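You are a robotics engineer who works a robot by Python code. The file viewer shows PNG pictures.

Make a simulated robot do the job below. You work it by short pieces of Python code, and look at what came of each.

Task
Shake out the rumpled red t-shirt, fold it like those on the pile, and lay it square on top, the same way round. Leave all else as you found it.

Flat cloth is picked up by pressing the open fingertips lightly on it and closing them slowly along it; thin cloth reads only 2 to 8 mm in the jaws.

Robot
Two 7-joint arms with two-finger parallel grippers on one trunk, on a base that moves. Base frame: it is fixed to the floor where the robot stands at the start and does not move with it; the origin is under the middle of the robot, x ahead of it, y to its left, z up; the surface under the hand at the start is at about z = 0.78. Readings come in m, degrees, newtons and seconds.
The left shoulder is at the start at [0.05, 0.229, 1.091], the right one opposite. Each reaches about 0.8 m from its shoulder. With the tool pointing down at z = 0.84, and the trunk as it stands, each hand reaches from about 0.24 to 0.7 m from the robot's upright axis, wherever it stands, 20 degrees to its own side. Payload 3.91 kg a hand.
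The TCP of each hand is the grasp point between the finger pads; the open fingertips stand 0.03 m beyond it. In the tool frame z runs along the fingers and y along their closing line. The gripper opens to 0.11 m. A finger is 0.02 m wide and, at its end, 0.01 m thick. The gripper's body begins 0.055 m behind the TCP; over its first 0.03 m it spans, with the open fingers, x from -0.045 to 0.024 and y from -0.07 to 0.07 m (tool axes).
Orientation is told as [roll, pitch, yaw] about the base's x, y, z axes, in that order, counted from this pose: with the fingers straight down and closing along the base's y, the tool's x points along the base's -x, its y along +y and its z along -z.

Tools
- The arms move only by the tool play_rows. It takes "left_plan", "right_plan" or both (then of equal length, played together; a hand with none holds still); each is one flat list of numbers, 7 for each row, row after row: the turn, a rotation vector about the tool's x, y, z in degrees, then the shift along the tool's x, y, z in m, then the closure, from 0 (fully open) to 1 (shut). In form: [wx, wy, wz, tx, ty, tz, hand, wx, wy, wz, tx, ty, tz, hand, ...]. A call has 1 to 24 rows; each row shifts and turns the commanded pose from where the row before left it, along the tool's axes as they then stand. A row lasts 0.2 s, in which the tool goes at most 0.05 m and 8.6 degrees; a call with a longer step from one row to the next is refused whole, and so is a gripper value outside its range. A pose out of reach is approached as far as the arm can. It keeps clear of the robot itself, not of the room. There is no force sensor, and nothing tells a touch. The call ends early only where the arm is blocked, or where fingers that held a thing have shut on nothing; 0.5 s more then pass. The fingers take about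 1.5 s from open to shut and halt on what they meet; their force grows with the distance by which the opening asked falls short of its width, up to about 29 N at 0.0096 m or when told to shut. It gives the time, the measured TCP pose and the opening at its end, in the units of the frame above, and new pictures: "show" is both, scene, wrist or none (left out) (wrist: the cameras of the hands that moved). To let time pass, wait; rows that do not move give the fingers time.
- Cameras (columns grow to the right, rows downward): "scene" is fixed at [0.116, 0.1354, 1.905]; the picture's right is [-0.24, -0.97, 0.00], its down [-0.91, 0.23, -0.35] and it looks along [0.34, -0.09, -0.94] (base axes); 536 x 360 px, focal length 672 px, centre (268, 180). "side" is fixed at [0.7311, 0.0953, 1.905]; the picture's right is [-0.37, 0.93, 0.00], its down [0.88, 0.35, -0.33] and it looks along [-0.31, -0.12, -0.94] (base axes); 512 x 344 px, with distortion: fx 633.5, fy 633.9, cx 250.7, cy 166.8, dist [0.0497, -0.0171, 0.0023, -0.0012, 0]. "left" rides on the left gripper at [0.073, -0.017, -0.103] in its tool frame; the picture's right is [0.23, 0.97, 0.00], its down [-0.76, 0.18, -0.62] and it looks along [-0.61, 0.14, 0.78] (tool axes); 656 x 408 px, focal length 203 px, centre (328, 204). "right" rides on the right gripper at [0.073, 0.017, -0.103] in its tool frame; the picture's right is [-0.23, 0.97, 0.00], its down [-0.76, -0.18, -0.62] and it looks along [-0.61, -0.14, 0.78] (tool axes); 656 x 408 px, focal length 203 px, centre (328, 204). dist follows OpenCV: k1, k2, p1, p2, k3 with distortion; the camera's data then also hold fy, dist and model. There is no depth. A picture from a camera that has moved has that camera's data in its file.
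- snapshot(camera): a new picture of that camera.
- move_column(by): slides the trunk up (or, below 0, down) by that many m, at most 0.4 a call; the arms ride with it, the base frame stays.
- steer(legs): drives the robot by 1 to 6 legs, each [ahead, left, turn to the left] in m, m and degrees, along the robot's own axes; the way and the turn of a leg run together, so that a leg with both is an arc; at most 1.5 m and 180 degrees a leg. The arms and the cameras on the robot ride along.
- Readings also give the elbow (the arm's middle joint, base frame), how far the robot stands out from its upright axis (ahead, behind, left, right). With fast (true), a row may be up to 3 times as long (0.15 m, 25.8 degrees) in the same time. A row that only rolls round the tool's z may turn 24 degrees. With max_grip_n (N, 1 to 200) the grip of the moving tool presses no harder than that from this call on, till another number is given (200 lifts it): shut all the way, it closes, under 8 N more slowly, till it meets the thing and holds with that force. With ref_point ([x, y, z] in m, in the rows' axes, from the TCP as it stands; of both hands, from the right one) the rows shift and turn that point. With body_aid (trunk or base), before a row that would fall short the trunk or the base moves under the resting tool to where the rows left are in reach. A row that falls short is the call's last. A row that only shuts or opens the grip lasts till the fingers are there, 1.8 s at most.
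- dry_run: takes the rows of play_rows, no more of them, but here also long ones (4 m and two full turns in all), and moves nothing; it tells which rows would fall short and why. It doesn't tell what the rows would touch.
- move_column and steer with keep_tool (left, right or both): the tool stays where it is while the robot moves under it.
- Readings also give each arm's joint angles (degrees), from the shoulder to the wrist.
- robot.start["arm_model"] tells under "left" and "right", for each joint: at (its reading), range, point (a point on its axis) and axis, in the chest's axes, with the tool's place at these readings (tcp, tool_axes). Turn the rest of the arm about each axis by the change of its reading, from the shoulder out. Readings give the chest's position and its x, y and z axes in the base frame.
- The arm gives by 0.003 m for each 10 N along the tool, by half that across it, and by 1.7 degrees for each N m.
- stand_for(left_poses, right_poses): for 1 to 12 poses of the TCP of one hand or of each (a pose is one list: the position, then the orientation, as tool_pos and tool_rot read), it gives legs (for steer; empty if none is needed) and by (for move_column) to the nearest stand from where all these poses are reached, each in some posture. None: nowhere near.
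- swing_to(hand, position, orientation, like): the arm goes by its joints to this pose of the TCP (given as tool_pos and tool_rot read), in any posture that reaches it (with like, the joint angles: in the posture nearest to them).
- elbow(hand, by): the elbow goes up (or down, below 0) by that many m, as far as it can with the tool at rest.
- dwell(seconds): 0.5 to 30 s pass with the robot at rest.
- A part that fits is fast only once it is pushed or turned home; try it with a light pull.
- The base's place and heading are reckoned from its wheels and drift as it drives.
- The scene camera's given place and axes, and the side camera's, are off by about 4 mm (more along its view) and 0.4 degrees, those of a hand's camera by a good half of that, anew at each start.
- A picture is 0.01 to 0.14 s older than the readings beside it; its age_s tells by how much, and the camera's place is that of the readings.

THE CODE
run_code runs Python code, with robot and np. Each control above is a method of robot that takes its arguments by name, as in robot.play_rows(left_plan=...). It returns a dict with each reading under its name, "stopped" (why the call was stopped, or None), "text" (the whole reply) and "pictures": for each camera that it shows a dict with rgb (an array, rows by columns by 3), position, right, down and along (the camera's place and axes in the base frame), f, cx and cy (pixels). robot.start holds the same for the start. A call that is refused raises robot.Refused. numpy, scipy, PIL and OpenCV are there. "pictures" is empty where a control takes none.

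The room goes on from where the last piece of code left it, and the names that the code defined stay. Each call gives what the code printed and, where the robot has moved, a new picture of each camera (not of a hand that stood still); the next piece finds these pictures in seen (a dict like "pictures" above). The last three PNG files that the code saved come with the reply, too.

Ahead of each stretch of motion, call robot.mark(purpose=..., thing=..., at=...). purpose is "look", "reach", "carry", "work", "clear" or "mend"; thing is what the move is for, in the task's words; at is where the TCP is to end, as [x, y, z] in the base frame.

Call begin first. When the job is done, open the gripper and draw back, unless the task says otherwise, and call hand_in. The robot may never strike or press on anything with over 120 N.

Request:
begin()

```text
The code runs in /workdir/runs/start0.
t: 0.0
left_tool_pos: [0.5356, 0.1409, 1.047]
left_tool_rot: [-0.3, -0.2, 0.1]
left_grip_width: 0.11
left_joint angles: [110.2, 26.0, -95.9, 73.1, 106.6, -97.8, 47.5]
left_elbow: [0.3199, 0.3472, 1.1891]
right_tool_pos: [0.379, -0.1694, 1.0007]
right_tool_rot: [-0.3, 0.3, 0.4]
right_grip_width: 0.11
right_joint angles: [103.7, 47.4, -86.5, 117.7, -75.2, 98.0, -108.8]
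right_elbow: [0.2681, -0.444, 1.1459]
trunk travel left (down, up): [-0.311, 0.192]
robot x, y, heading: [0.0011, -0.0008, 0.1]
stands out: [0.58, 0.3, 0.41, 0.5]
chest position: [-0.0001, 0.0001, 1.0914]
chest axes: [[1.0, 0.0, 0.0], [0.0, 1.0, 0.0], [0.0, 0.0, 1.0]]
at 0 s; pictures: scene, right, left, side
```

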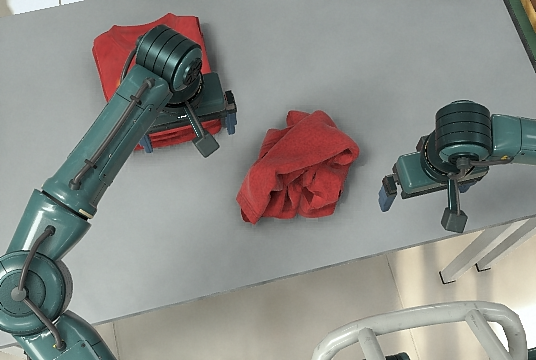

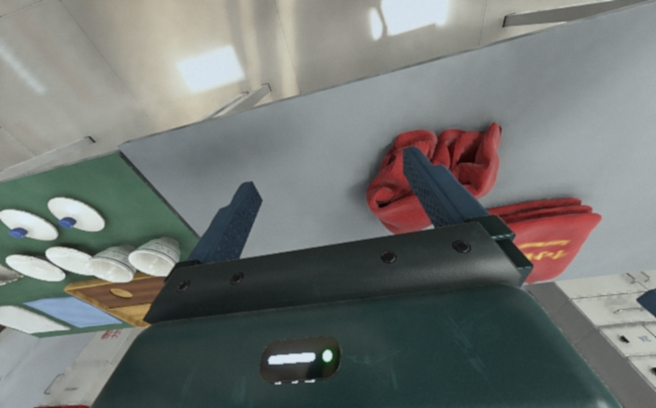

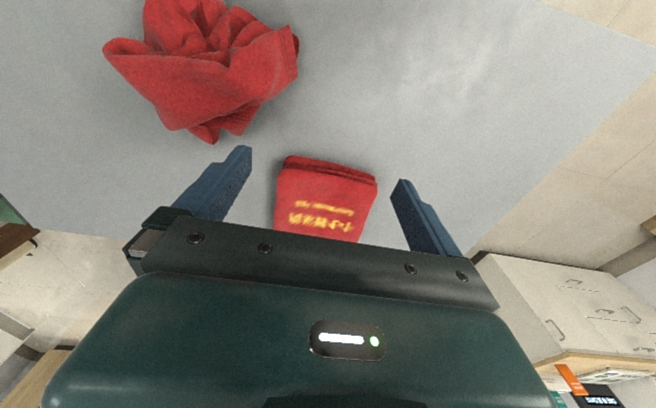

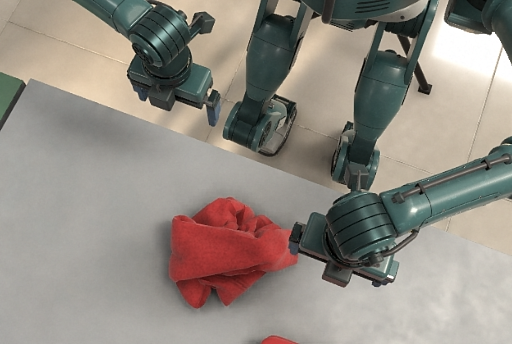

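```python
import numpy as np, cv2
from PIL import Image
print(robot.start.keys())
print({k:(v if k!='pictures' else list(v.keys())) for k,v in robot.start.items() if k not in('text',)})
P=robot.start['pictures']
for k,v in P.items():
    print(k,{a:b for a,b in v.items() if a!='rgb'})
def save(im,name,s=2,crop=None):
    a=im
    if crop is not None:
        x0,y0,x1,y1=crop; a=a[y0:y1,x0:x1]
    Image.fromarray(a).resize((int(a.shape[1]*s),int(a.shape[0]*s)),Image.LANCZOS).save(name)
save(P['scene']['rgb'],'a.png',2.5)
save(P['side']['rgb'],'b.png',2.5)
save(P['left']['rgb'],'c.png',3.5,(80,0,440,270))
```

```text
dict_keys(['stopped', 'text', 't', 'left_tool_pos', 'left_tool_rot', 'left_grip_width', 'left_joint angles', 'left_elbow', 'right_tool_pos', 'right_tool_rot', 'right_grip_width', 'right_joint angles', 'right_elbow', 'trunk travel left (down, up)', 'robot x, y, heading', 'stands out', 'chest position', 'chest axes', 'pictures', 'arm_model'])
{'stopped': None, 't': 0.0, 'left_tool_pos': [0.5356, 0.1409, 1.047], 'left_tool_rot': [-0.3, -0.2, 0.1], 'left_grip_width': 0.11, 'left_joint angles': [110.2, 26.0, -95.9, 73.1, 106.6, -97.8, 47.5], 'left_elbow': [0.3199, 0.3472, 1.1891], 'right_tool_pos': [0.379, -0.1694, 1.0007], 'right_tool_rot': [-0.3, 0.3, 0.4], 'right_grip_width': 0.11, 'right_joint angles': [103.7, 47.4, -86.5, 117.7, -75.2, 98.0, -108.8], 'right_elbow': [0.2681, -0.444, 1.1459], 'trunk travel left (down, up)': [-0.311, 0.192], 'robot x, y, heading': [0.0011, -0.0008, 0.1], 'stands out': [0.58, 0.3, 0.41, 0.5], 'chest position': [-0.0001, 0.0001, 1.0914], 'chest axes': [[1.0, 0.0, 0.0], [0.0, 1.0, 0.0], [0.0, 0.0, 1.0]], 'pictures': ['scene', 'right', 'left', 'side'], 'arm_model': {'left': {'at': [110.18, 25.97, -95.9, 73.12, 106.59, -97.8, 47.49],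 'range': [[-66.0, 170.0], [-23.0, 147.0], [-147.0, 147.0], [2.0, 144.0], [-164.0, 164.0], [-115.0, 115.0], [-172.0, 172.0]], 'point': [[0.05, 0.1646, 0.0], [0.05, 0.229, 0.0], [0.1285, 0.2697, 0.0288], [0.3205, 0.3469, 0.0972], [0.3984, 0.2905, 0.1164], [0.5351, 0.1419, 0.1453], [0.5353, 0.1416, 0.0903]], 'axis': [[0.0, -1.0, 0.0], [-0.345, 0.0, 0.9386], [-0.8438, -0.4379, -0.3101], [0.3009, 0.0923, -0.9492], [-0.6702, 0.7286, -0.1416], [-0.7361, -0.6769, 0.0016], [-0.0028, 0.0054, 1.0]], 'slides': [False, False, False, False, False, False, False], 'tcp': [0.5356, 0.1409, -0.0447], 'tool_axes': [[-1.0, -0.0015, -0.0028], [-0.0015, 1.0, -0.0054], [0.0028, -0.0054, -1.0]]}, 'right': {'at': [103.74, 47.44, -86.49, 117.75, -75.16, 97.98, -108.81], 'range': [[-66.0, 170.0], [-23.0, 147.0], [-147.0, 147.0], [2.0, 144.0], [-164.0, 164.0], [-115.0, 115.0], [-172.0, 172.0]], 'point': [[0.05, -0.1646, 0.0], [0.05, -0.229, 0.0], [0.1111, -0.2975, 0.0149], [0.2677, -0.4438, 0.0545], [0.3159, -0.3603, 0.0722], [0.3798, -0.1685, 0.0992], [0.3795, -0.1688, 0.0442]], 'axis': [[0.0, -1.0, 0.0], [0.2374, 0.0, -0.9714], [0.657, -0.7366, 0.1606], [-0.2808, -0.0414, 0.9589], [0.3133, 0.9404, 0.1324], [-0.9488, 0.3157, 0.0029], [-0.0048, -0.0053, -1.0]], 'slides': [False, False, False, False, False, False, False], 'tcp': [0.3789, -0.1695, -0.0908], 'tool_axes': [[-1.0, -0.0071, 0.0049], [-0.0071, 1.0, -0.0053], [-0.0048, -0.0053, -1.0]]}}}
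scene {'position': array([0.116 , 0.1354, 1.905 ]), 'right': array([-0.2433, -0.9699,  0.    ]), 'down': array([-0.9078,  0.2278, -0.3521]), 'along': array([ 0.3415, -0.0857, -0.936 ]), 'f': 671.8, 'cx': 268.0, 'cy': 180.0, 'age_s': 0.111}
right {'position': array([ 0.3044, -0.1512,  1.1034]), 'right': array([ 0.22  ,  0.9755, -0.0061]), 'down': array([ 0.7666, -0.169 ,  0.6195]), 'along': array([ 0.6033, -0.1409, -0.785 ]), 'f': 203.2, 'cx': 328.0, 'cy': 204.0, 'age_s': 0.051}
left {'position': array([0.4624, 0.1237, 1.1502]), 'right': array([-0.2291,  0.9734, -0.0053]), 'down': array([0.7602, 0.1823, 0.6236]), 'along': array([ 0.608 ,  0.1388, -0.7818]), 'f': 203.2, 'cx': 328.0, 'cy': 204.0, 'age_s': 0.039}
side {'position': array([0.7311, 0.0953, 1.905 ]), 'right': array([-0.3685,  0.9296,  0.    ]), 'down': array([ 0.8778,  0.3479, -0.3292]), 'along': array([-0.306 , -0.1213, -0.9443]), 'f': 633.5, 'cx': 250.7, 'cy': 166.8, 'fy': 633.9, 'dist': array([ 0.0497, -0.0171,  0.0023, -0.0012,  0.    ]), 'model': 'radial', 'age_s': 0.117}
at 0 s; pictures: a.png, b.png, c.png
```

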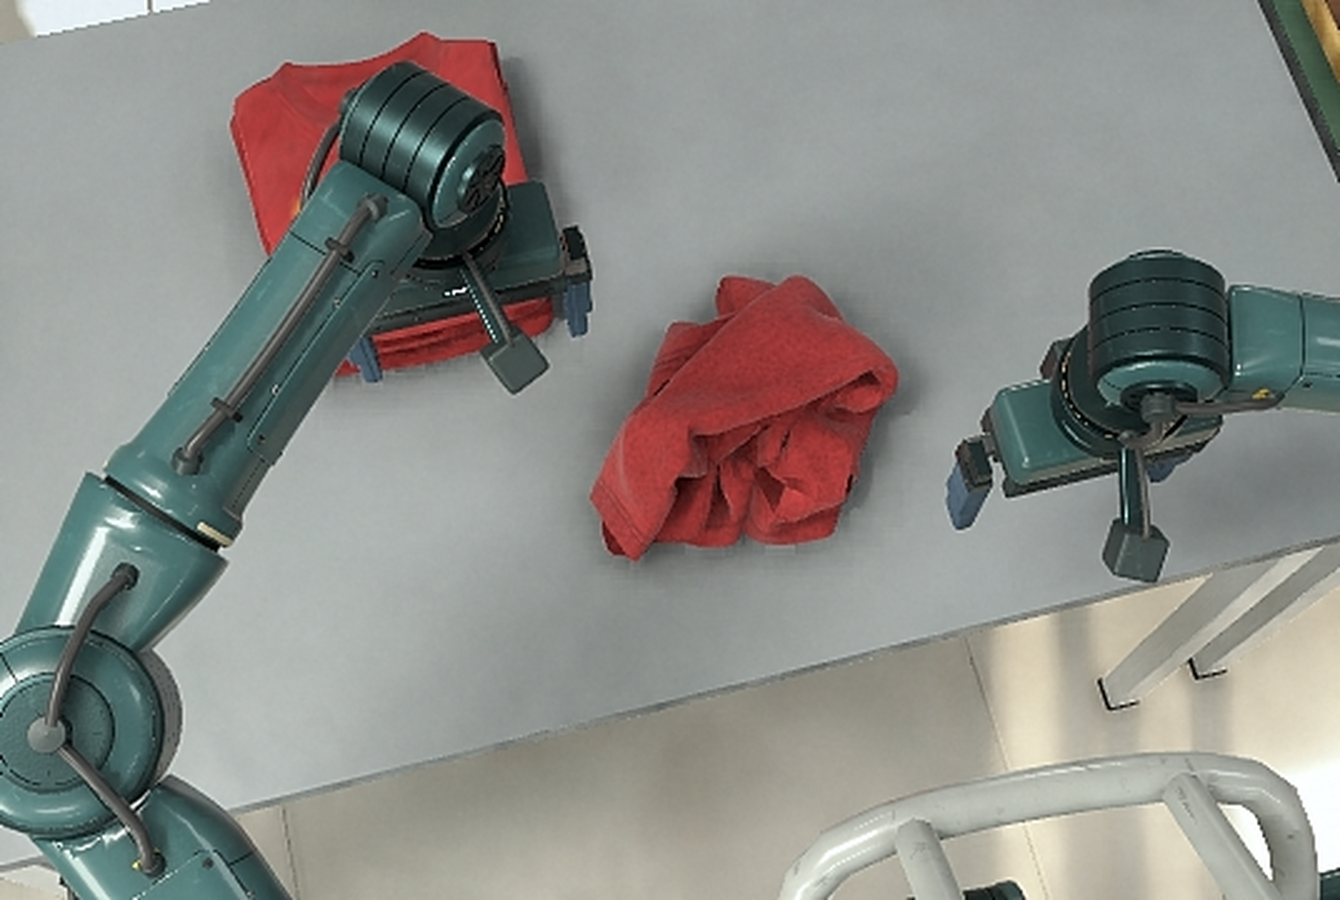

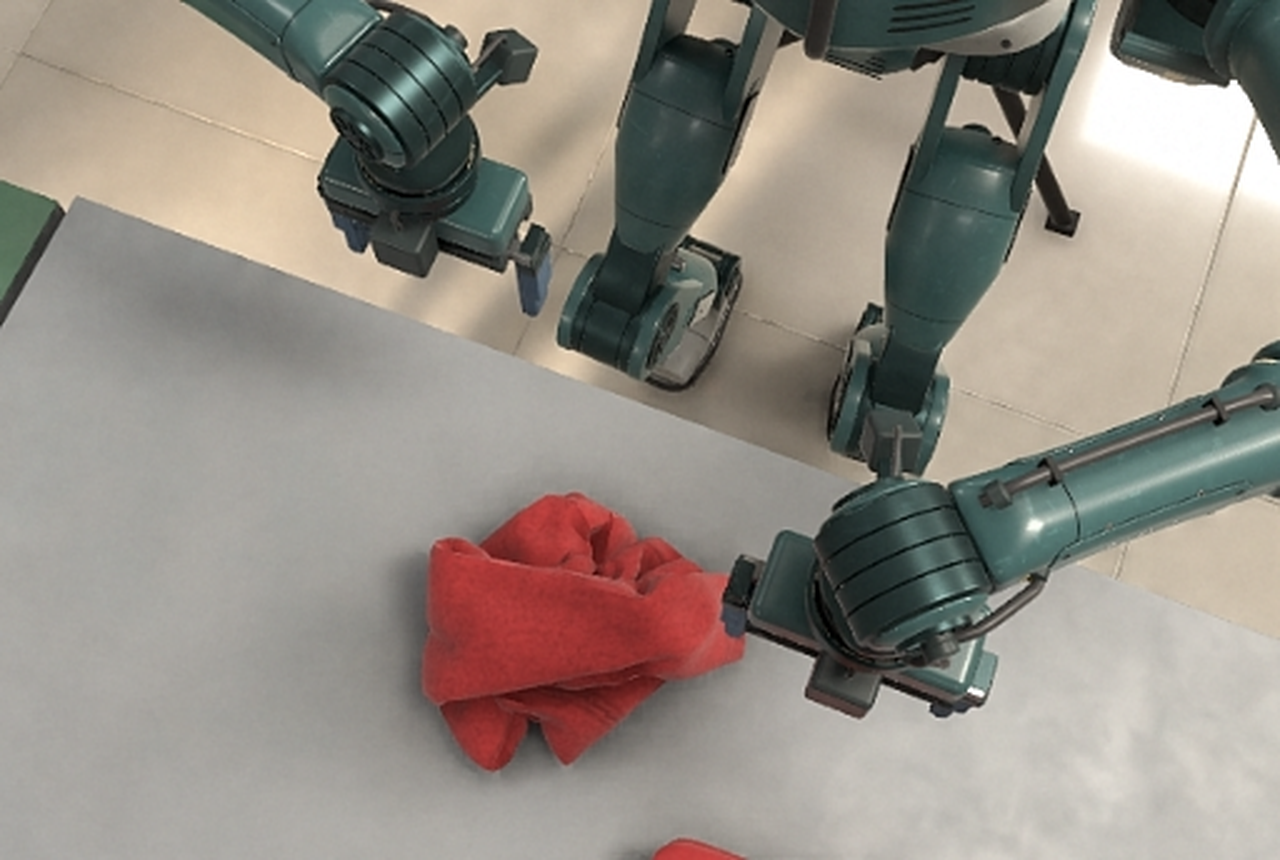

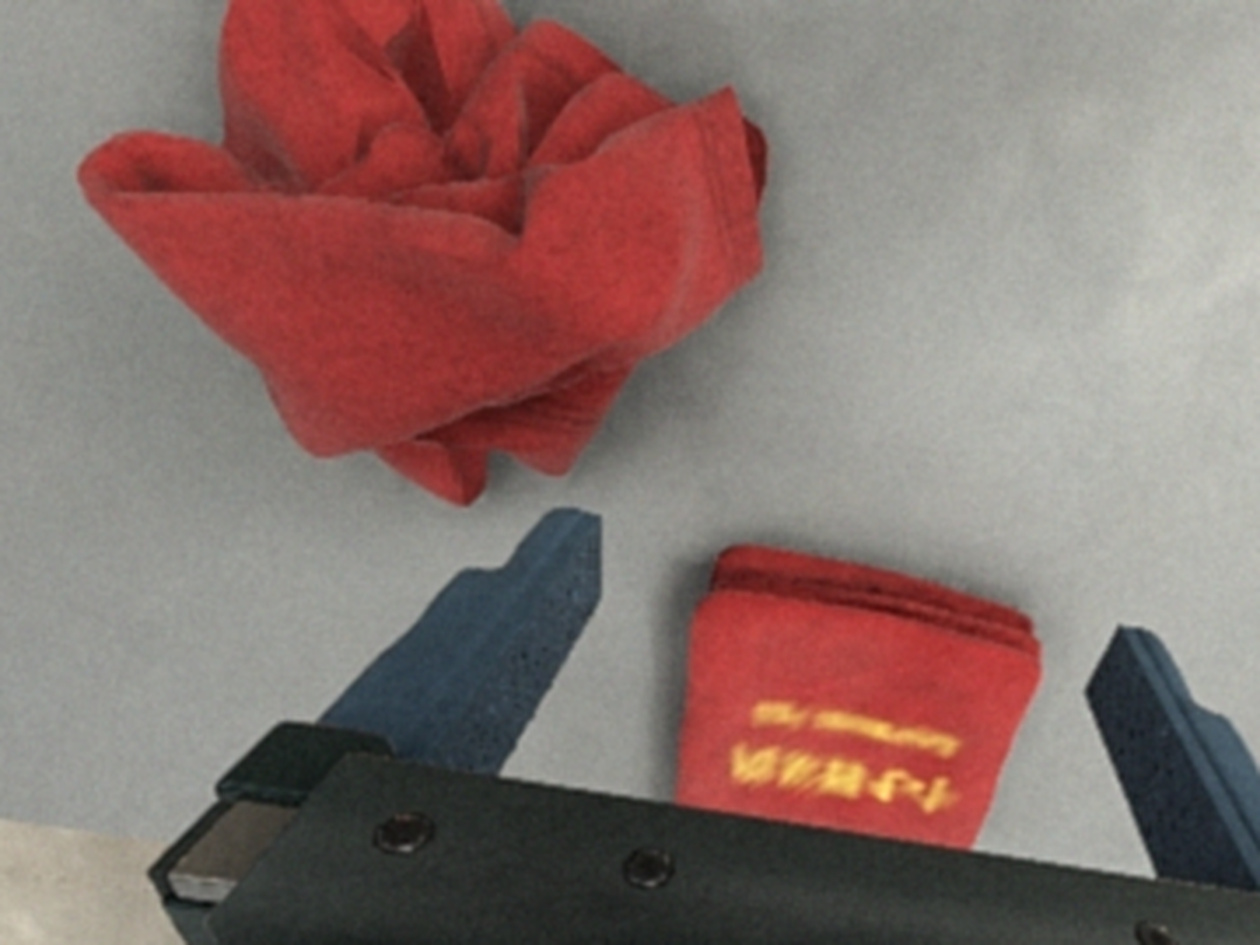

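```python
from scipy.spatial.transform import Rotation as Rot
from PIL import ImageDraw
def ray(c,u,v):
    x=(u-c['cx'])/c['f']; y=(v-c['cy'])/c.get('fy',c['f'])
    if 'dist' in c and c['dist'] is not None:
        K=np.array([[c['f'],0,c['cx']],[0,c.get('fy',c['f']),c['cy']],[0,0,1.]])
        x,y=cv2.undistortPoints(np.array([[[u,v]]],float),K,np.array(c['dist'],float))[0,0]
    d=np.array(c['along'])+x*np.array(c['right'])+y*np.array(c['down'])
    return np.array(c['position'],float),d/np.linalg.norm(d)
def unp(c,u,v,z=0.78):
    o,d=ray(c,u,v); return o+d*(z-o[2])/d[2]
def proj(c,p):
    q=np.asarray(p,float)-np.array(c['position'])
    zz=q@np.array(c['along']); x=q@np.array(c['right'])/zz; y=q@np.array(c['down'])/zz
    if 'dist' in c and c['dist'] is not None:
        k1,k2,p1,p2,k3=c['dist']; r2=x*x+y*y; s=1+k1*r2+k2*r2**2+k3*r2**3
        x,y=x*s+2*p1*x*y+p2*(r2+2*x*x), y*s+p1*(r2+2*y*y)+2*p2*x*y
    u=x*c['f']+c['cx']; v=y*c.get('fy',c['f'])+c['cy']
    u=np.where(zz>0,u,-1e4); v=np.where(zz>0,v,-1e4)
    return np.stack([u,v],-1)
def tri(obs):
    A=np.zeros((3,3));b=np.zeros(3);R=[]
    for c,u,v in obs:
        o,d=ray(c,u,v);M=np.eye(3)-np.outer(d,d);A+=M;b+=M@o;R.append((o,M))
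    p=np.linalg.solve(A,b);return p,[round(float(np.linalg.norm(M@(p-o))),4) for o,M in R]
def ortho(c,name=None,z=0.78,xr=(0.2,1.0),yr=(-0.5,0.6),s=1200,grid=0.05,pts=None):
    # picture: up=+x, right=-y
    H=int((xr[1]-xr[0])*s);W=int((yr[1]-yr[0])*s)
    X=xr[1]-np.arange(H)/s;Y=yr[1]-np.arange(W)/s
    G=np.stack(np.broadcast_arrays(X[:,None],Y[None,:],np.full((1,1),z)),-1)
    uv=proj(c,G).astype(np.float32)
    im=cv2.remap(c['rgb'],uv[...,0],uv[...,1],cv2.INTER_CUBIC)
    I=Image.fromarray(im);D=ImageDraw.Draw(I,'RGBA')
    if grid:
        for x in np.arange(np.ceil(xr[0]/grid)*grid,xr[1],grid):
            D.line([(0,(xr[1]-x)*s),(W,(xr[1]-x)*s)],fill=(255,255,255,60));D.text((2,(xr[1]-x)*s),'%.2f'%x,fill=(255,255,0,255))
        for y in np.arange(np.ceil(yr[0]/grid)*grid,yr[1],grid):
            D.line([((yr[1]-y)*s,0),((yr[1]-y)*s,H)],fill=(255,255,255,60));D.text(((yr[1]-y)*s+2,2),'%.2f'%y,fill=(255,255,0,255))
    for p in (pts or []):
        a,b=(yr[1]-p[1])*s,(xr[1]-p[0])*s;D.ellipse([a-3,b-3,a+3,b+3],fill=(0,255,255,255))
    if name:I.save(name)
    return I
ortho(P['scene'],'a.png');ortho(P['side'],'b.png');ortho(P['left'],'c.png',z=0.80,xr=(0.3,1.1),yr=(-0.3,0.8))
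```

```text
at 0 s; pictures: a.png, b.png, c.png
```

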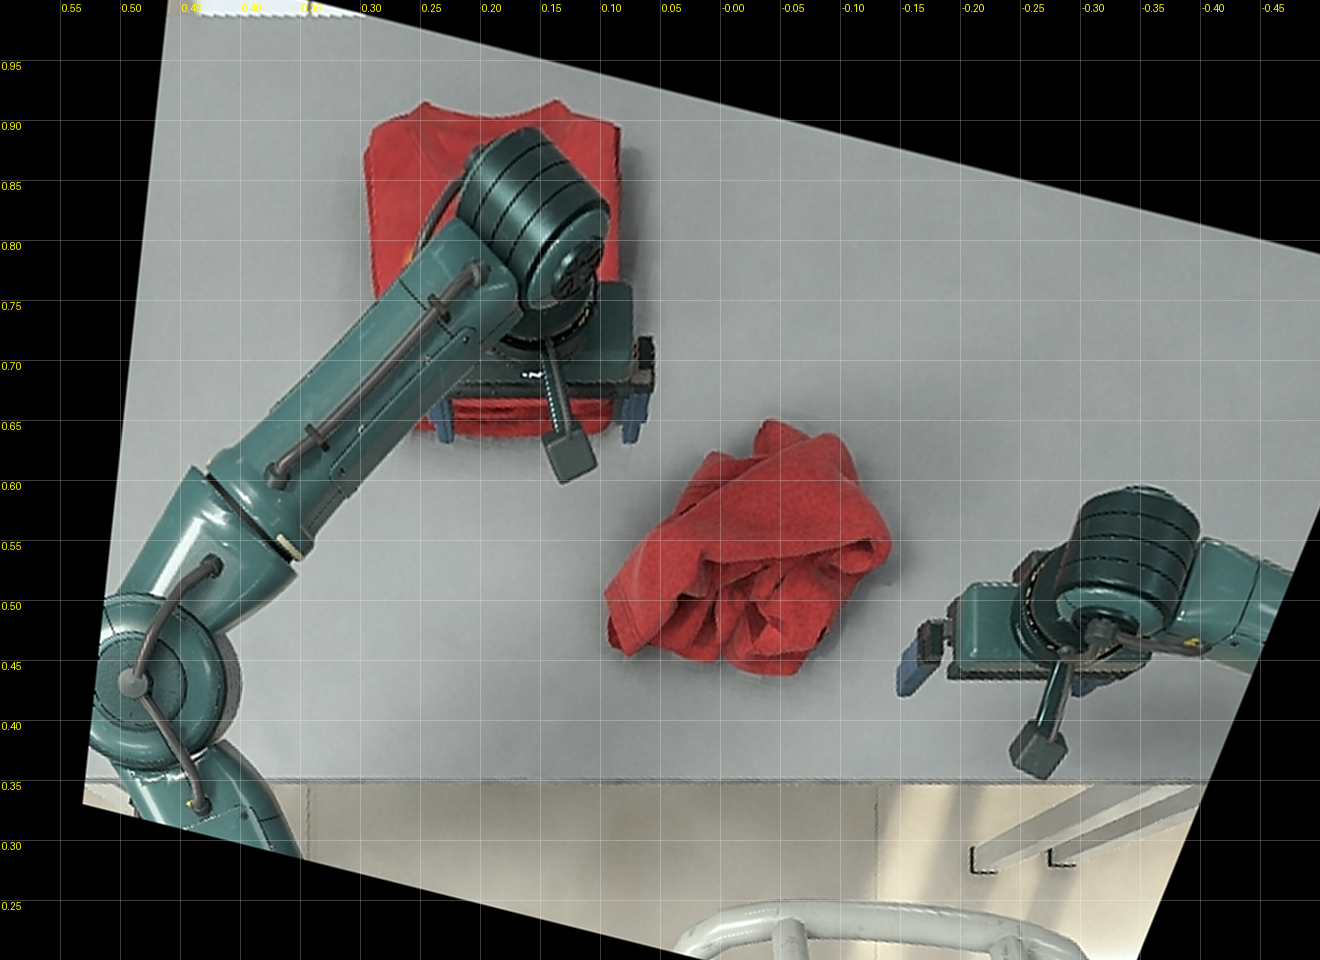

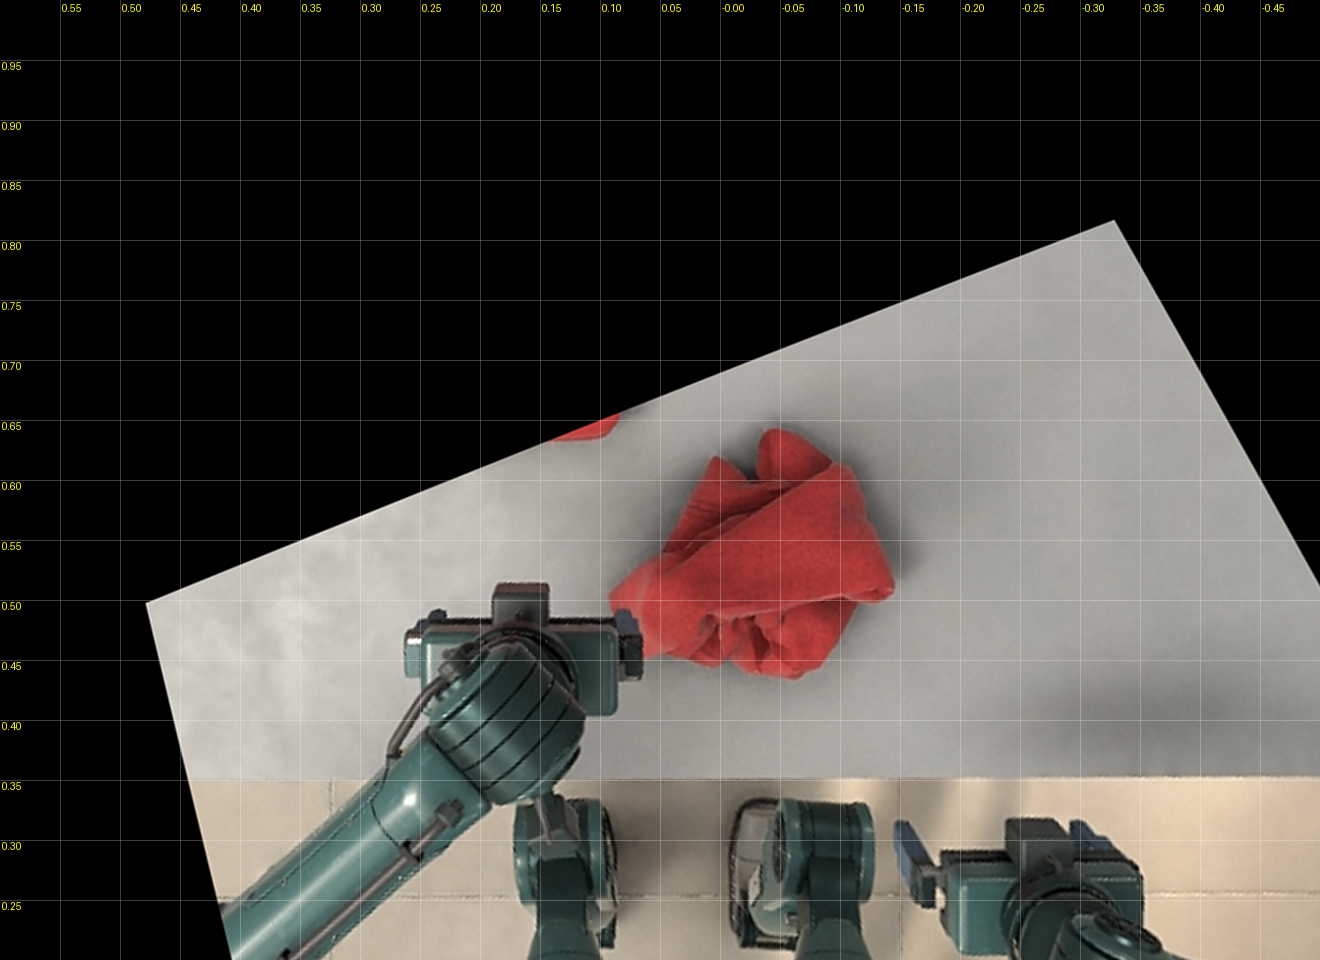

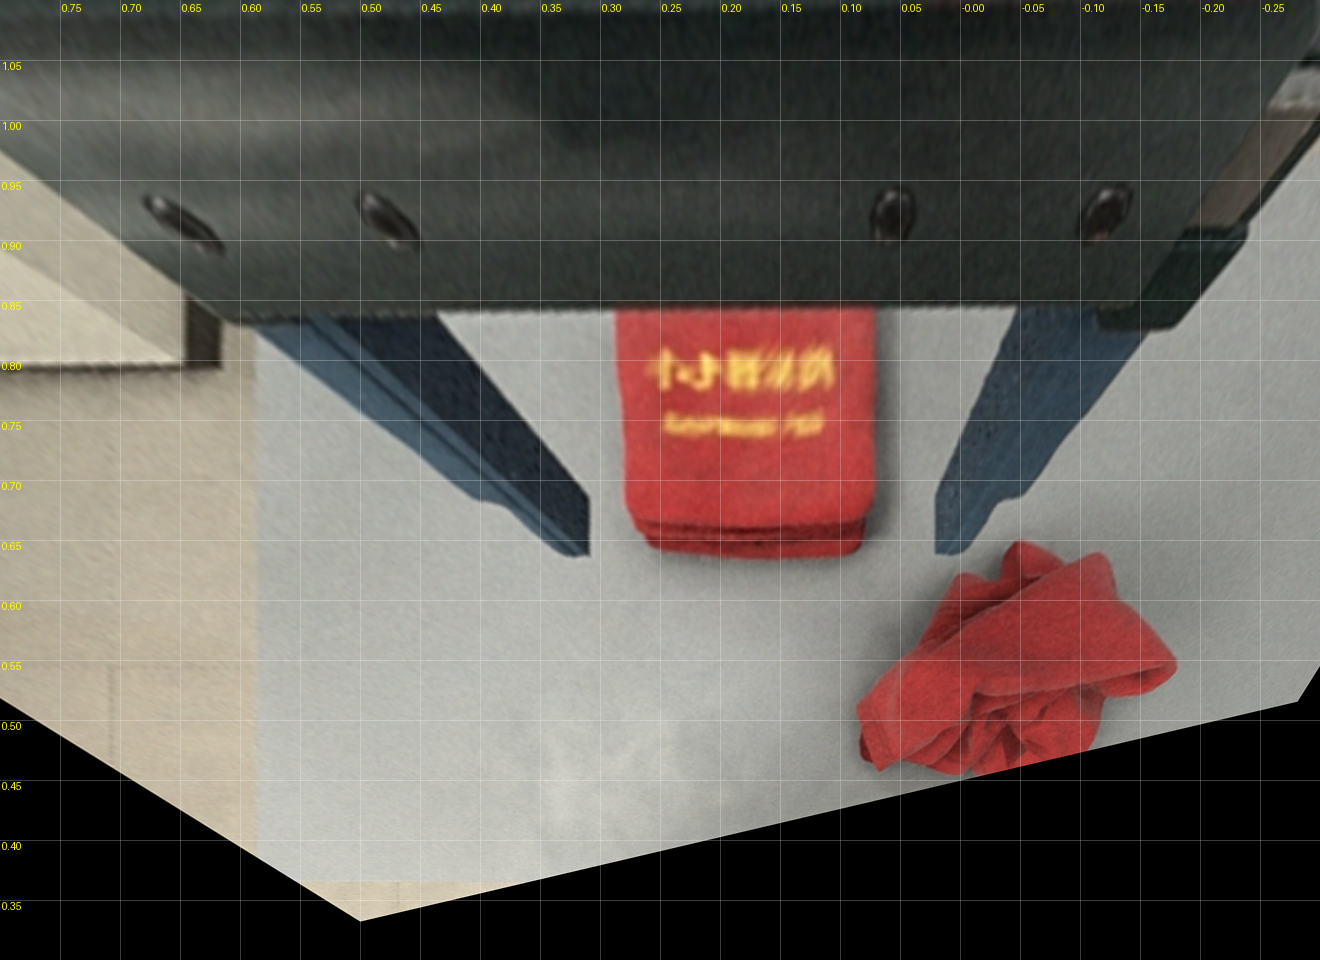

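```python
def snap(cam,n=1):
    ims=[]
    for i in range(n):
        r=robot.snapshot(camera=cam); c=dict(r['pictures'][cam]); ims.append(c['rgb'].astype(np.float32))
    c['rgb']=np.clip(np.mean(ims,0)+0.5,0,255).astype(np.uint8)
    return c
S0={k:snap(k,6) for k in ('scene','side','left','right')}
def enh(im,g=1.0):
    # show red channel structure
    a=im.astype(np.float32)
    l=a[...,0]*0.6+a[...,1]*0.4
    b=cv2.GaussianBlur(l,(0,0),6)
    o=np.clip(128+(l-b)*3.5*g+(b-b.mean())*0.6,0,255).astype(np.uint8)
    return np.stack([o]*3,-1)
save(S0['scene']['rgb'],'a.png',8,(225,100,370,235))
save(S0['left']['rgb'],'b.png',6,(90,0,310,155))
save(S0['right']['rgb'],'c.png',5,(355,105,615,295))
```

```text
at 0 s; pictures: a.png, b.png, c.png
```

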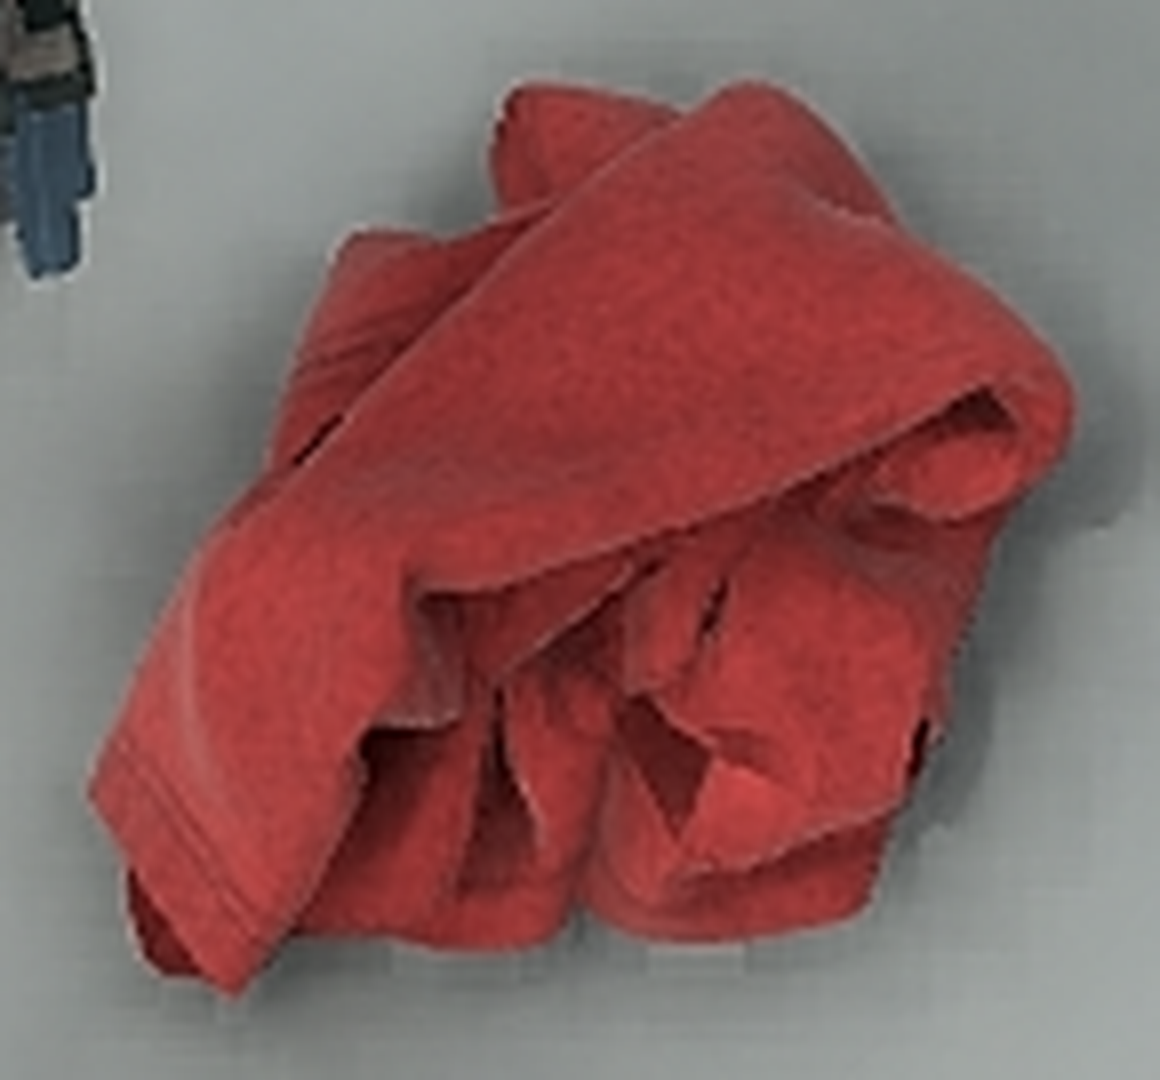

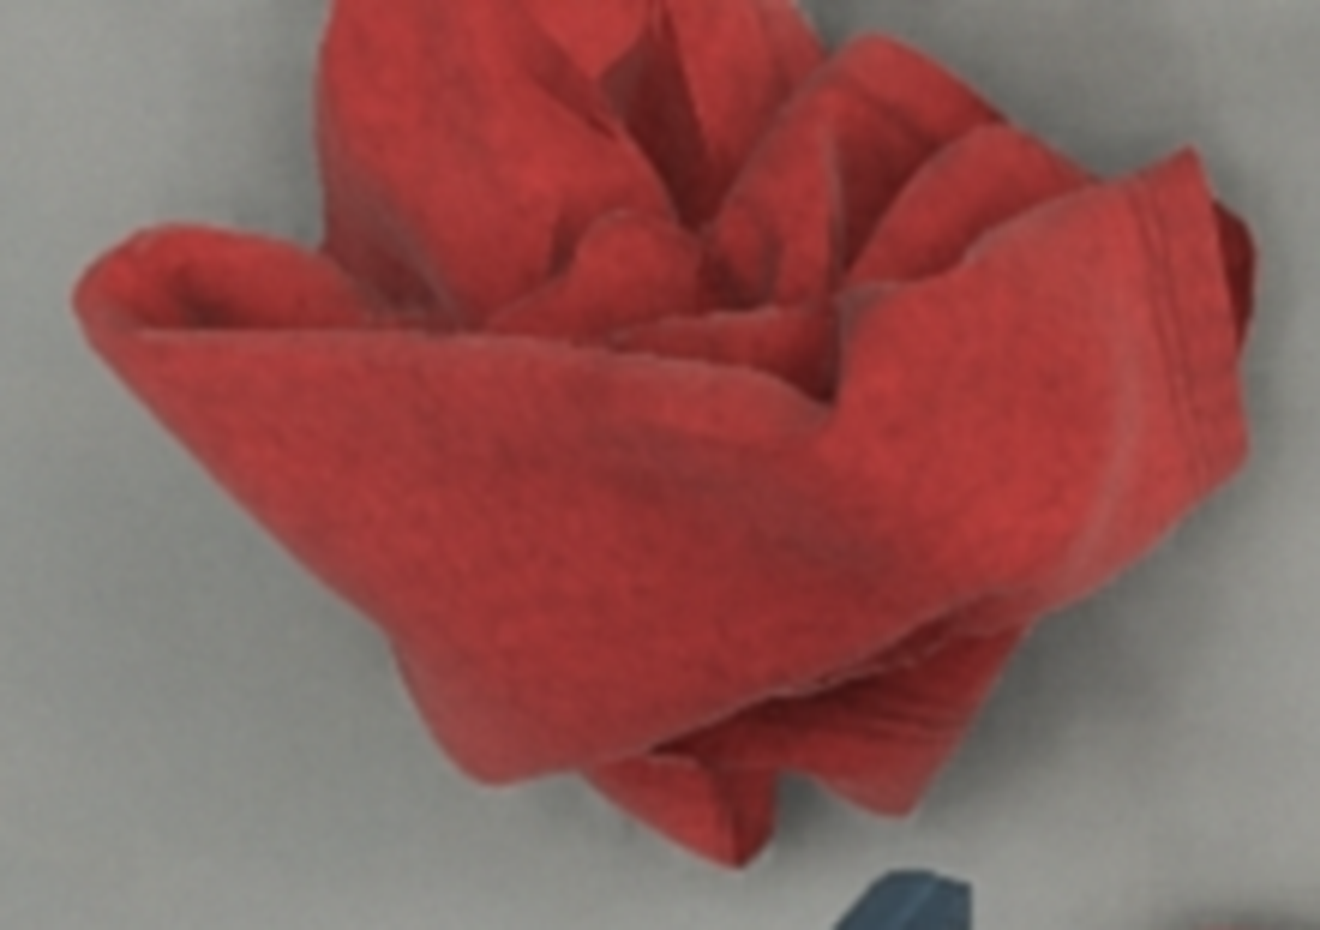

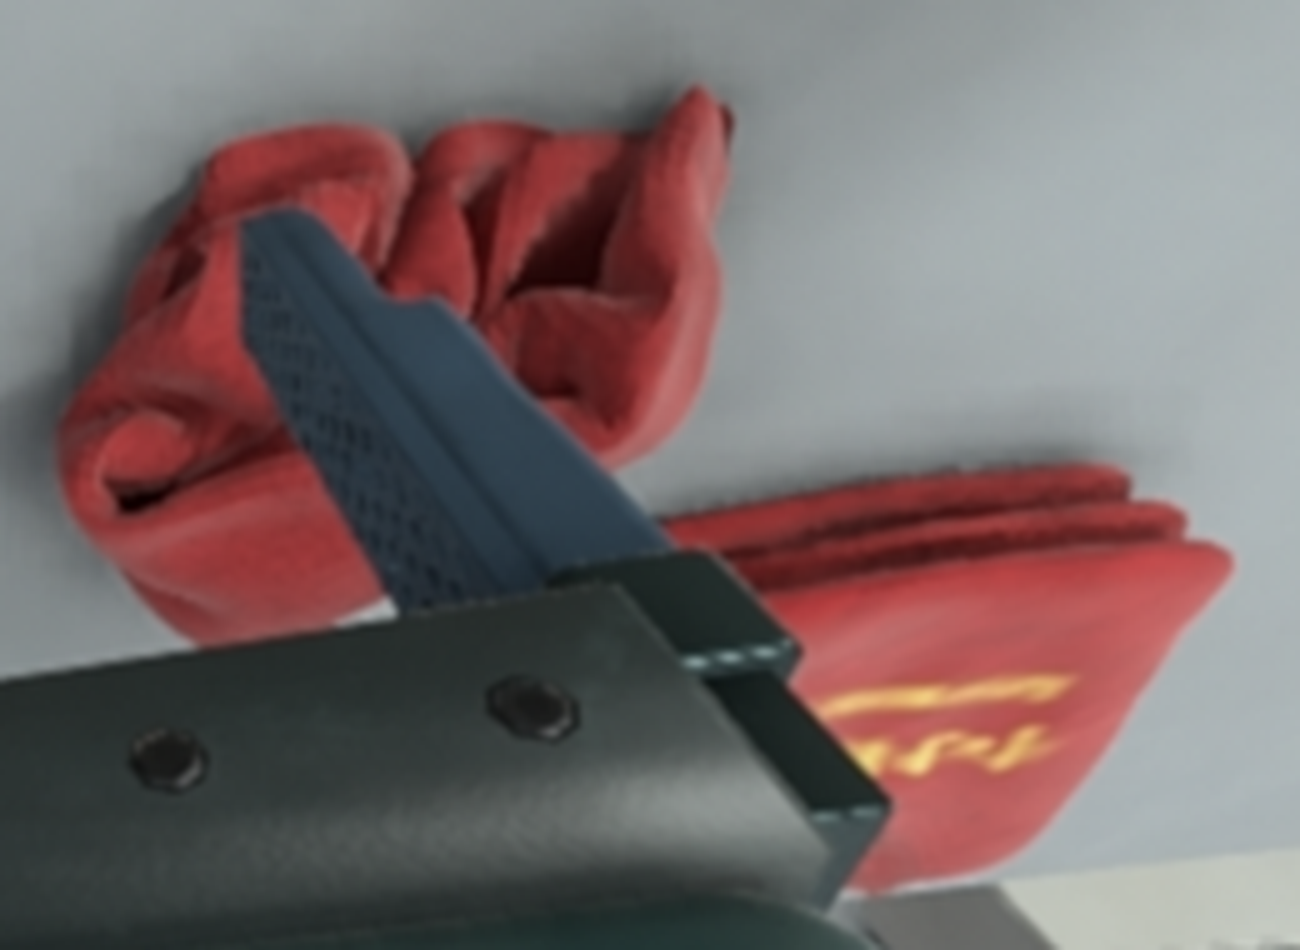

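```python
sc,sd,lc,rc=S0['scene'],S0['side'],S0['left'],S0['right']
def zs(u,v):return (sc,225+u/8-0.5,100+v/8-0.5)
def zl(u,v):return (lc,90+u/6-0.5,v/6-0.5)
def zr(u,v):return (rc,355+u/5-0.5,105+v/5-0.5)
for n,o in dict(cuffA=[zs(235,995),zl(1192,148),zr(700,88)],cuffB=[zs(90,790),zl(1248,465)],pit=[zs(410,570),zl(830,410),zr(615,440)],
   ribtip=[zs(350,235),zl(905,812)],fartip=[zs(510,90),zl(745,865)],right=[zs(1072,400),zl(75,300)],sh=[zs(222,530),zl(1035,615)],far2=[zs(750,80),zl(490,785)]).items():
    p,e=tri(o);print(n,p.round(3),e)
# pile corner near-left top
print(tri([(lc,80+1040/3.5,650/3.5),zr(1232,560)]))
print(tri([(lc,80+1030/3.5,618/3.5),zr(1128,478)]))
AM=robot.start['arm_model']
R0=np.diag([-1.,1,-1])
def RM(rpy):return Rot.from_euler('xyz',rpy,degrees=True).as_matrix()@R0
def RPY(R):return Rot.from_matrix(R@R0.T).as_euler('xyz',degrees=True)
def fk(h,q,full=False):
    m=AM[h];R=np.eye(3);t=np.zeros(3);pts=[];ax=[]
    for i in range(7):
        a=np.array(m['axis'][i]);a=a/np.linalg.norm(a);p=np.array(m['point'][i])
        pts.append(R@p+t);ax.append(R@a)
        Ri=Rot.from_rotvec(a*np.radians(q[i]-m['at'][i])).as_matrix()
        t=R@(p-Ri@p)+t;R=R@Ri
    P_=R@np.array(m['tcp'])+t;RR=R@np.array(m['tool_axes']).T
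    return (P_,RR,np.array(pts),np.array(ax)) if full else (P_,RR)
def ik(h,p,R,q0,chest=(0,0,1.091),it=80):
    q=np.array(q0,float);rg=np.array(AM[h]['range']);p=np.array(p)-np.array(chest)
    for k in range(it):
        P_,RR,pts,ax=fk(h,q,True)
        e=np.r_[p-P_,0.2*Rot.from_matrix(R@RR.T).as_rotvec()]
        if np.linalg.norm(e)<2e-4:break
        J=np.vstack([np.cross(ax,P_-pts).T,0.2*ax.T])
        dq=J.T@np.linalg.solve(J@J.T+1e-4*np.eye(6),e)
        dq=np.degrees(dq);dq*=min(1,15/np.abs(dq).max())
        q=np.clip(q+dq,rg[:,0]+3,rg[:,1]-3)
    return q,float(np.linalg.norm(e))
print(fk('left',AM['left']['at']))
for h,sg in(('left',1),('right',-1)):
  for p,r in [((0.53,0.05,0.82),(0,0,-45*sg)),((0.5,0.18*sg,1.35),(0,0,-90*sg)),((0.5,0.18*sg,1.35),(0,-45,0)),((0.75,0.1*sg,0.81),(0,0,0)),((0.8,0.1*sg,0.81),(0,-25,0))]:
    q,e=ik(h,p,RM(r),AM[h]['at']);print(h,p,r,q.round(0),round(e,4))
```

```text
cuffA [0.453 0.071 0.784] [0.0052, 0.0073, 0.0029]
cuffB [0.516 0.089 0.761] [0.0064, 0.0064]
pit [0.511 0.019 0.867] [0.006, 0.0044, 0.0018]
ribtip [0.605 0.013 0.829] [0.0026, 0.0026]
fartip [ 0.629 -0.03   0.831] [0.0023, 0.0023]
right [ 0.522 -0.125  0.859] [0.0073, 0.0073]
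sh [0.539 0.054 0.851] [0.0072, 0.0072]
far2 [ 0.611 -0.078  0.85 ] [0.0034, 0.0034]
(array([0.64135015, 0.25833285, 0.83640549]), [0.0022, 0.0022])
(array([0.64521758, 0.26504703, 0.79060648]), [0.0053, 0.0053])
(array([ 0.5356,  0.1409, -0.0447]), array([[-1.    , -0.0015,  0.0028],
       [-0.0015,  1.    , -0.0054],
       [-0.0028, -0.0054, -1.    ]]))
left (0.53, 0.05, 0.82) (0, 0, -45) [  88.   14. -103.   71.   92.  -77.   12.] 0.0
left (0.5, 0.18, 1.35) (0, 0, -90) [ 138.   -2. -113.    5.  122. -112.  -80.] 0.0741
left (0.5, 0.18, 1.35) (0, -45, 0) [139.  31. -87.  76.  92. -96.  44.] 0.0
left (0.75, 0.1, 0.81) (0, 0, 0) [  83.   -1. -103.   20.  101.  -71.   21.] 0.0889
left (0.8, 0.1, 0.81) (0, -25, 0) [  80.   -1. -106.   20.   92.  -48.   26.] 0.0799
right (0.53, 0.05, 0.82) (0, 0, 45) [  84.   -3.  -96.   54.  -92.   82. -167.] 0.0
right (0.5, -0.18, 1.35) (0, 0, 90) [ 134.    3.  -76.    7.  -73.  112. -169.] 0.2999
right (0.5, -0.18, 1.35) (0, -45, 0) [ 132.   30.  -75.   76.  -96.  103. -136.] 0.0
right (0.75, -0.1, 0.81) (0, 0, 0) [  81.   -8.  -94.    5.  -86.   74. -167.] 0.0906
right (0.8, -0.1, 0.81) (0, -25, 0) [  78.   -8.  -96.    5.  -92.   50. -164.] 0.0813
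at 0 s; pictures: none, as the robot has not moved
```

```python
from scipy.spatial.transform import Slerp
from scipy.interpolate import PchipInterpolator
ST={'r':robot.start};GR={'left':0.0,'right':0.0}
def pose(h):
    r=ST['r'];return np.array(r[h+'_tool_pos'],float),RM(r[h+'_tool_rot'])
def cl(w):return float(np.clip(1-w/0.11,0,1))
def curve(h,wps):
    # wps: list of (pos, rpy|R|None, closure|None); returns f(s), s in 0..len(wps)
    p0,Ra=pose(h);Ps=[p0];Rs=[Ra];Gs=[GR[h]]
    for w in wps:
        p,r,g=(list(w)+[None,None])[:3]
        Ps.append(Ps[-1] if p is None else np.array(p,float))
        Rs.append(Rs[-1] if r is None else (np.array(r) if np.ndim(r)==2 else RM(r)))
        Gs.append(Gs[-1] if g is None else g)
    k=np.arange(len(Ps));pi=PchipInterpolator(k,np.array(Ps));sl=Slerp(k,Rot.from_matrix(Rs))
    return lambda s:(pi(s),sl(np.clip(s,0,k[-1])).as_matrix(),np.interp(s,k,Gs))
def plan(left=None,right=None,step=0.04,ang=7.5,nmin=1):
    W={h:w for h,w in(('left',left),('right',right)) if w}
    n=len(next(iter(W.values())));assert all(len(w)==n for w in W.values())
    F={h:curve(h,w) for h,w in W.items()}
    s=np.linspace(0,n,200*n+1);cost=np.zeros(len(s)-1)
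    for h,f in F.items():
        p,R,g=f(s);rr=Rot.from_matrix(R)
        cost=np.maximum(cost,np.maximum(np.linalg.norm(np.diff(p,axis=0),axis=1)/step,np.degrees((rr[:-1].inv()*rr[1:]).magnitude())/ang))
    c=np.r_[0,np.cumsum(cost+1e-6)];N=max(nmin,int(np.ceil(c[-1])))
    ss=np.interp(np.linspace(0,c[-1],N+1),c,s);out={}
    for h,f in F.items():
        p,R,g=f(ss);out[h]=(p,R,g)
    return out
def rows_of(T):
    out={}
    for h,(p,R,g) in T.items():
        out[h]=[list(np.degrees(Rot.from_matrix(R[i].T@R[i+1]).as_rotvec()))+list(R[i].T@(p[i+1]-p[i]))+[float(np.clip(g[i+1],0,1))] for i in range(len(p)-1)]
    return out
def rep(r):
    ST['r']=r
    print('t',r['t'],'stopped',r['stopped'],'base',r['robot x, y, heading'],'chest',r['chest position'])
    for h in('left','right'):print(' ',h,r[h+'_tool_pos'],r[h+'_tool_rot'],'w',r[h+'_grip_width'],'q',r[h+'_joint angles'])
def flat(x):return [float(v) for row in x for v in row]
def dry(T):
    RW=rows_of(T);n=len(next(iter(RW.values())))
    if n>24:
        idx=np.unique(np.linspace(0,n,25).round().astype(int));RW=rows_of({h:(p[idx],R[idx],g[idx]) for h,(p,R,g) in T.items()})
    r=robot.dry_run(**{h+'_plan':flat(v) for h,v in RW.items()});print(n,'rows:',r['text'][:900]);return r
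def run(T,**kw):
    RW=rows_of(T);n=len(next(iter(RW.values())))
    k=int(np.ceil(n/24));e=np.linspace(0,n,k+1).round().astype(int)
    for a,b in zip(e[:-1],e[1:]):
        r=robot.play_rows(**{h+'_plan':flat(v[a:b]) for h,v in RW.items()},**kw)
        for h in RW:GR[h]=RW[h][b-1][6]
        if r['stopped']:print(r['text'][:700]);break
    rep(r)
    for h,(p,R,g) in T.items():print('  err',h,(np.array(r[h+'_tool_pos'])-p[-1]).round(4))
    return r
def grip(left=None,right=None,n=1,**kw):
    d={}
    for h,g in(('left',left),('right',right)):
        if g is not None:
            d[h+'_plan']=flat([[0]*6+[GR[h]+(g-GR[h])*(i+1)/n] for i in range(n)]);GR[h]=g
    r=robot.play_rows(**d,**kw);rep(r);return r
T=plan(left=[((0.497,0.075,0.93),(0,0,-45),cl(0.07))])
dry(T)
robot.mark(purpose='reach',thing='sleeve of the rumpled red t-shirt',at=[0.497,0.068,0.83])
run(T)
S1={k:snap(k,4) for k in('scene','side','left')}
save(S1['left']['rgb'],'a.png',2)
ortho(S1['scene'],'b.png',z=0.835,xr=(0.55,1.0),yr=(-0.1,0.45),s=2200)
```

```text
7 rows: every row is in reach
t 1.9 stopped None base [0.0011, -0.0008, 0.1] chest [-0.0001, 0.0001, 1.092]
  left [0.4972, 0.0744, 0.9299] [0.0, 0.0, -45.0] w 0.0697 q [98.7, 22.8, -97.2, 85.9, 98.3, -86.8, 17.4]
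  right [0.3789, -0.1694, 1.0006] [-0.3, 0.3, 0.4] w 0.11 q [103.7, 47.5, -86.5, 117.8, -75.2, 97.9, -108.8]
  err left [ 0.0002 -0.0006 -0.0001]
at 2 s; pictures: scene, left, side, a.png, b.png
```

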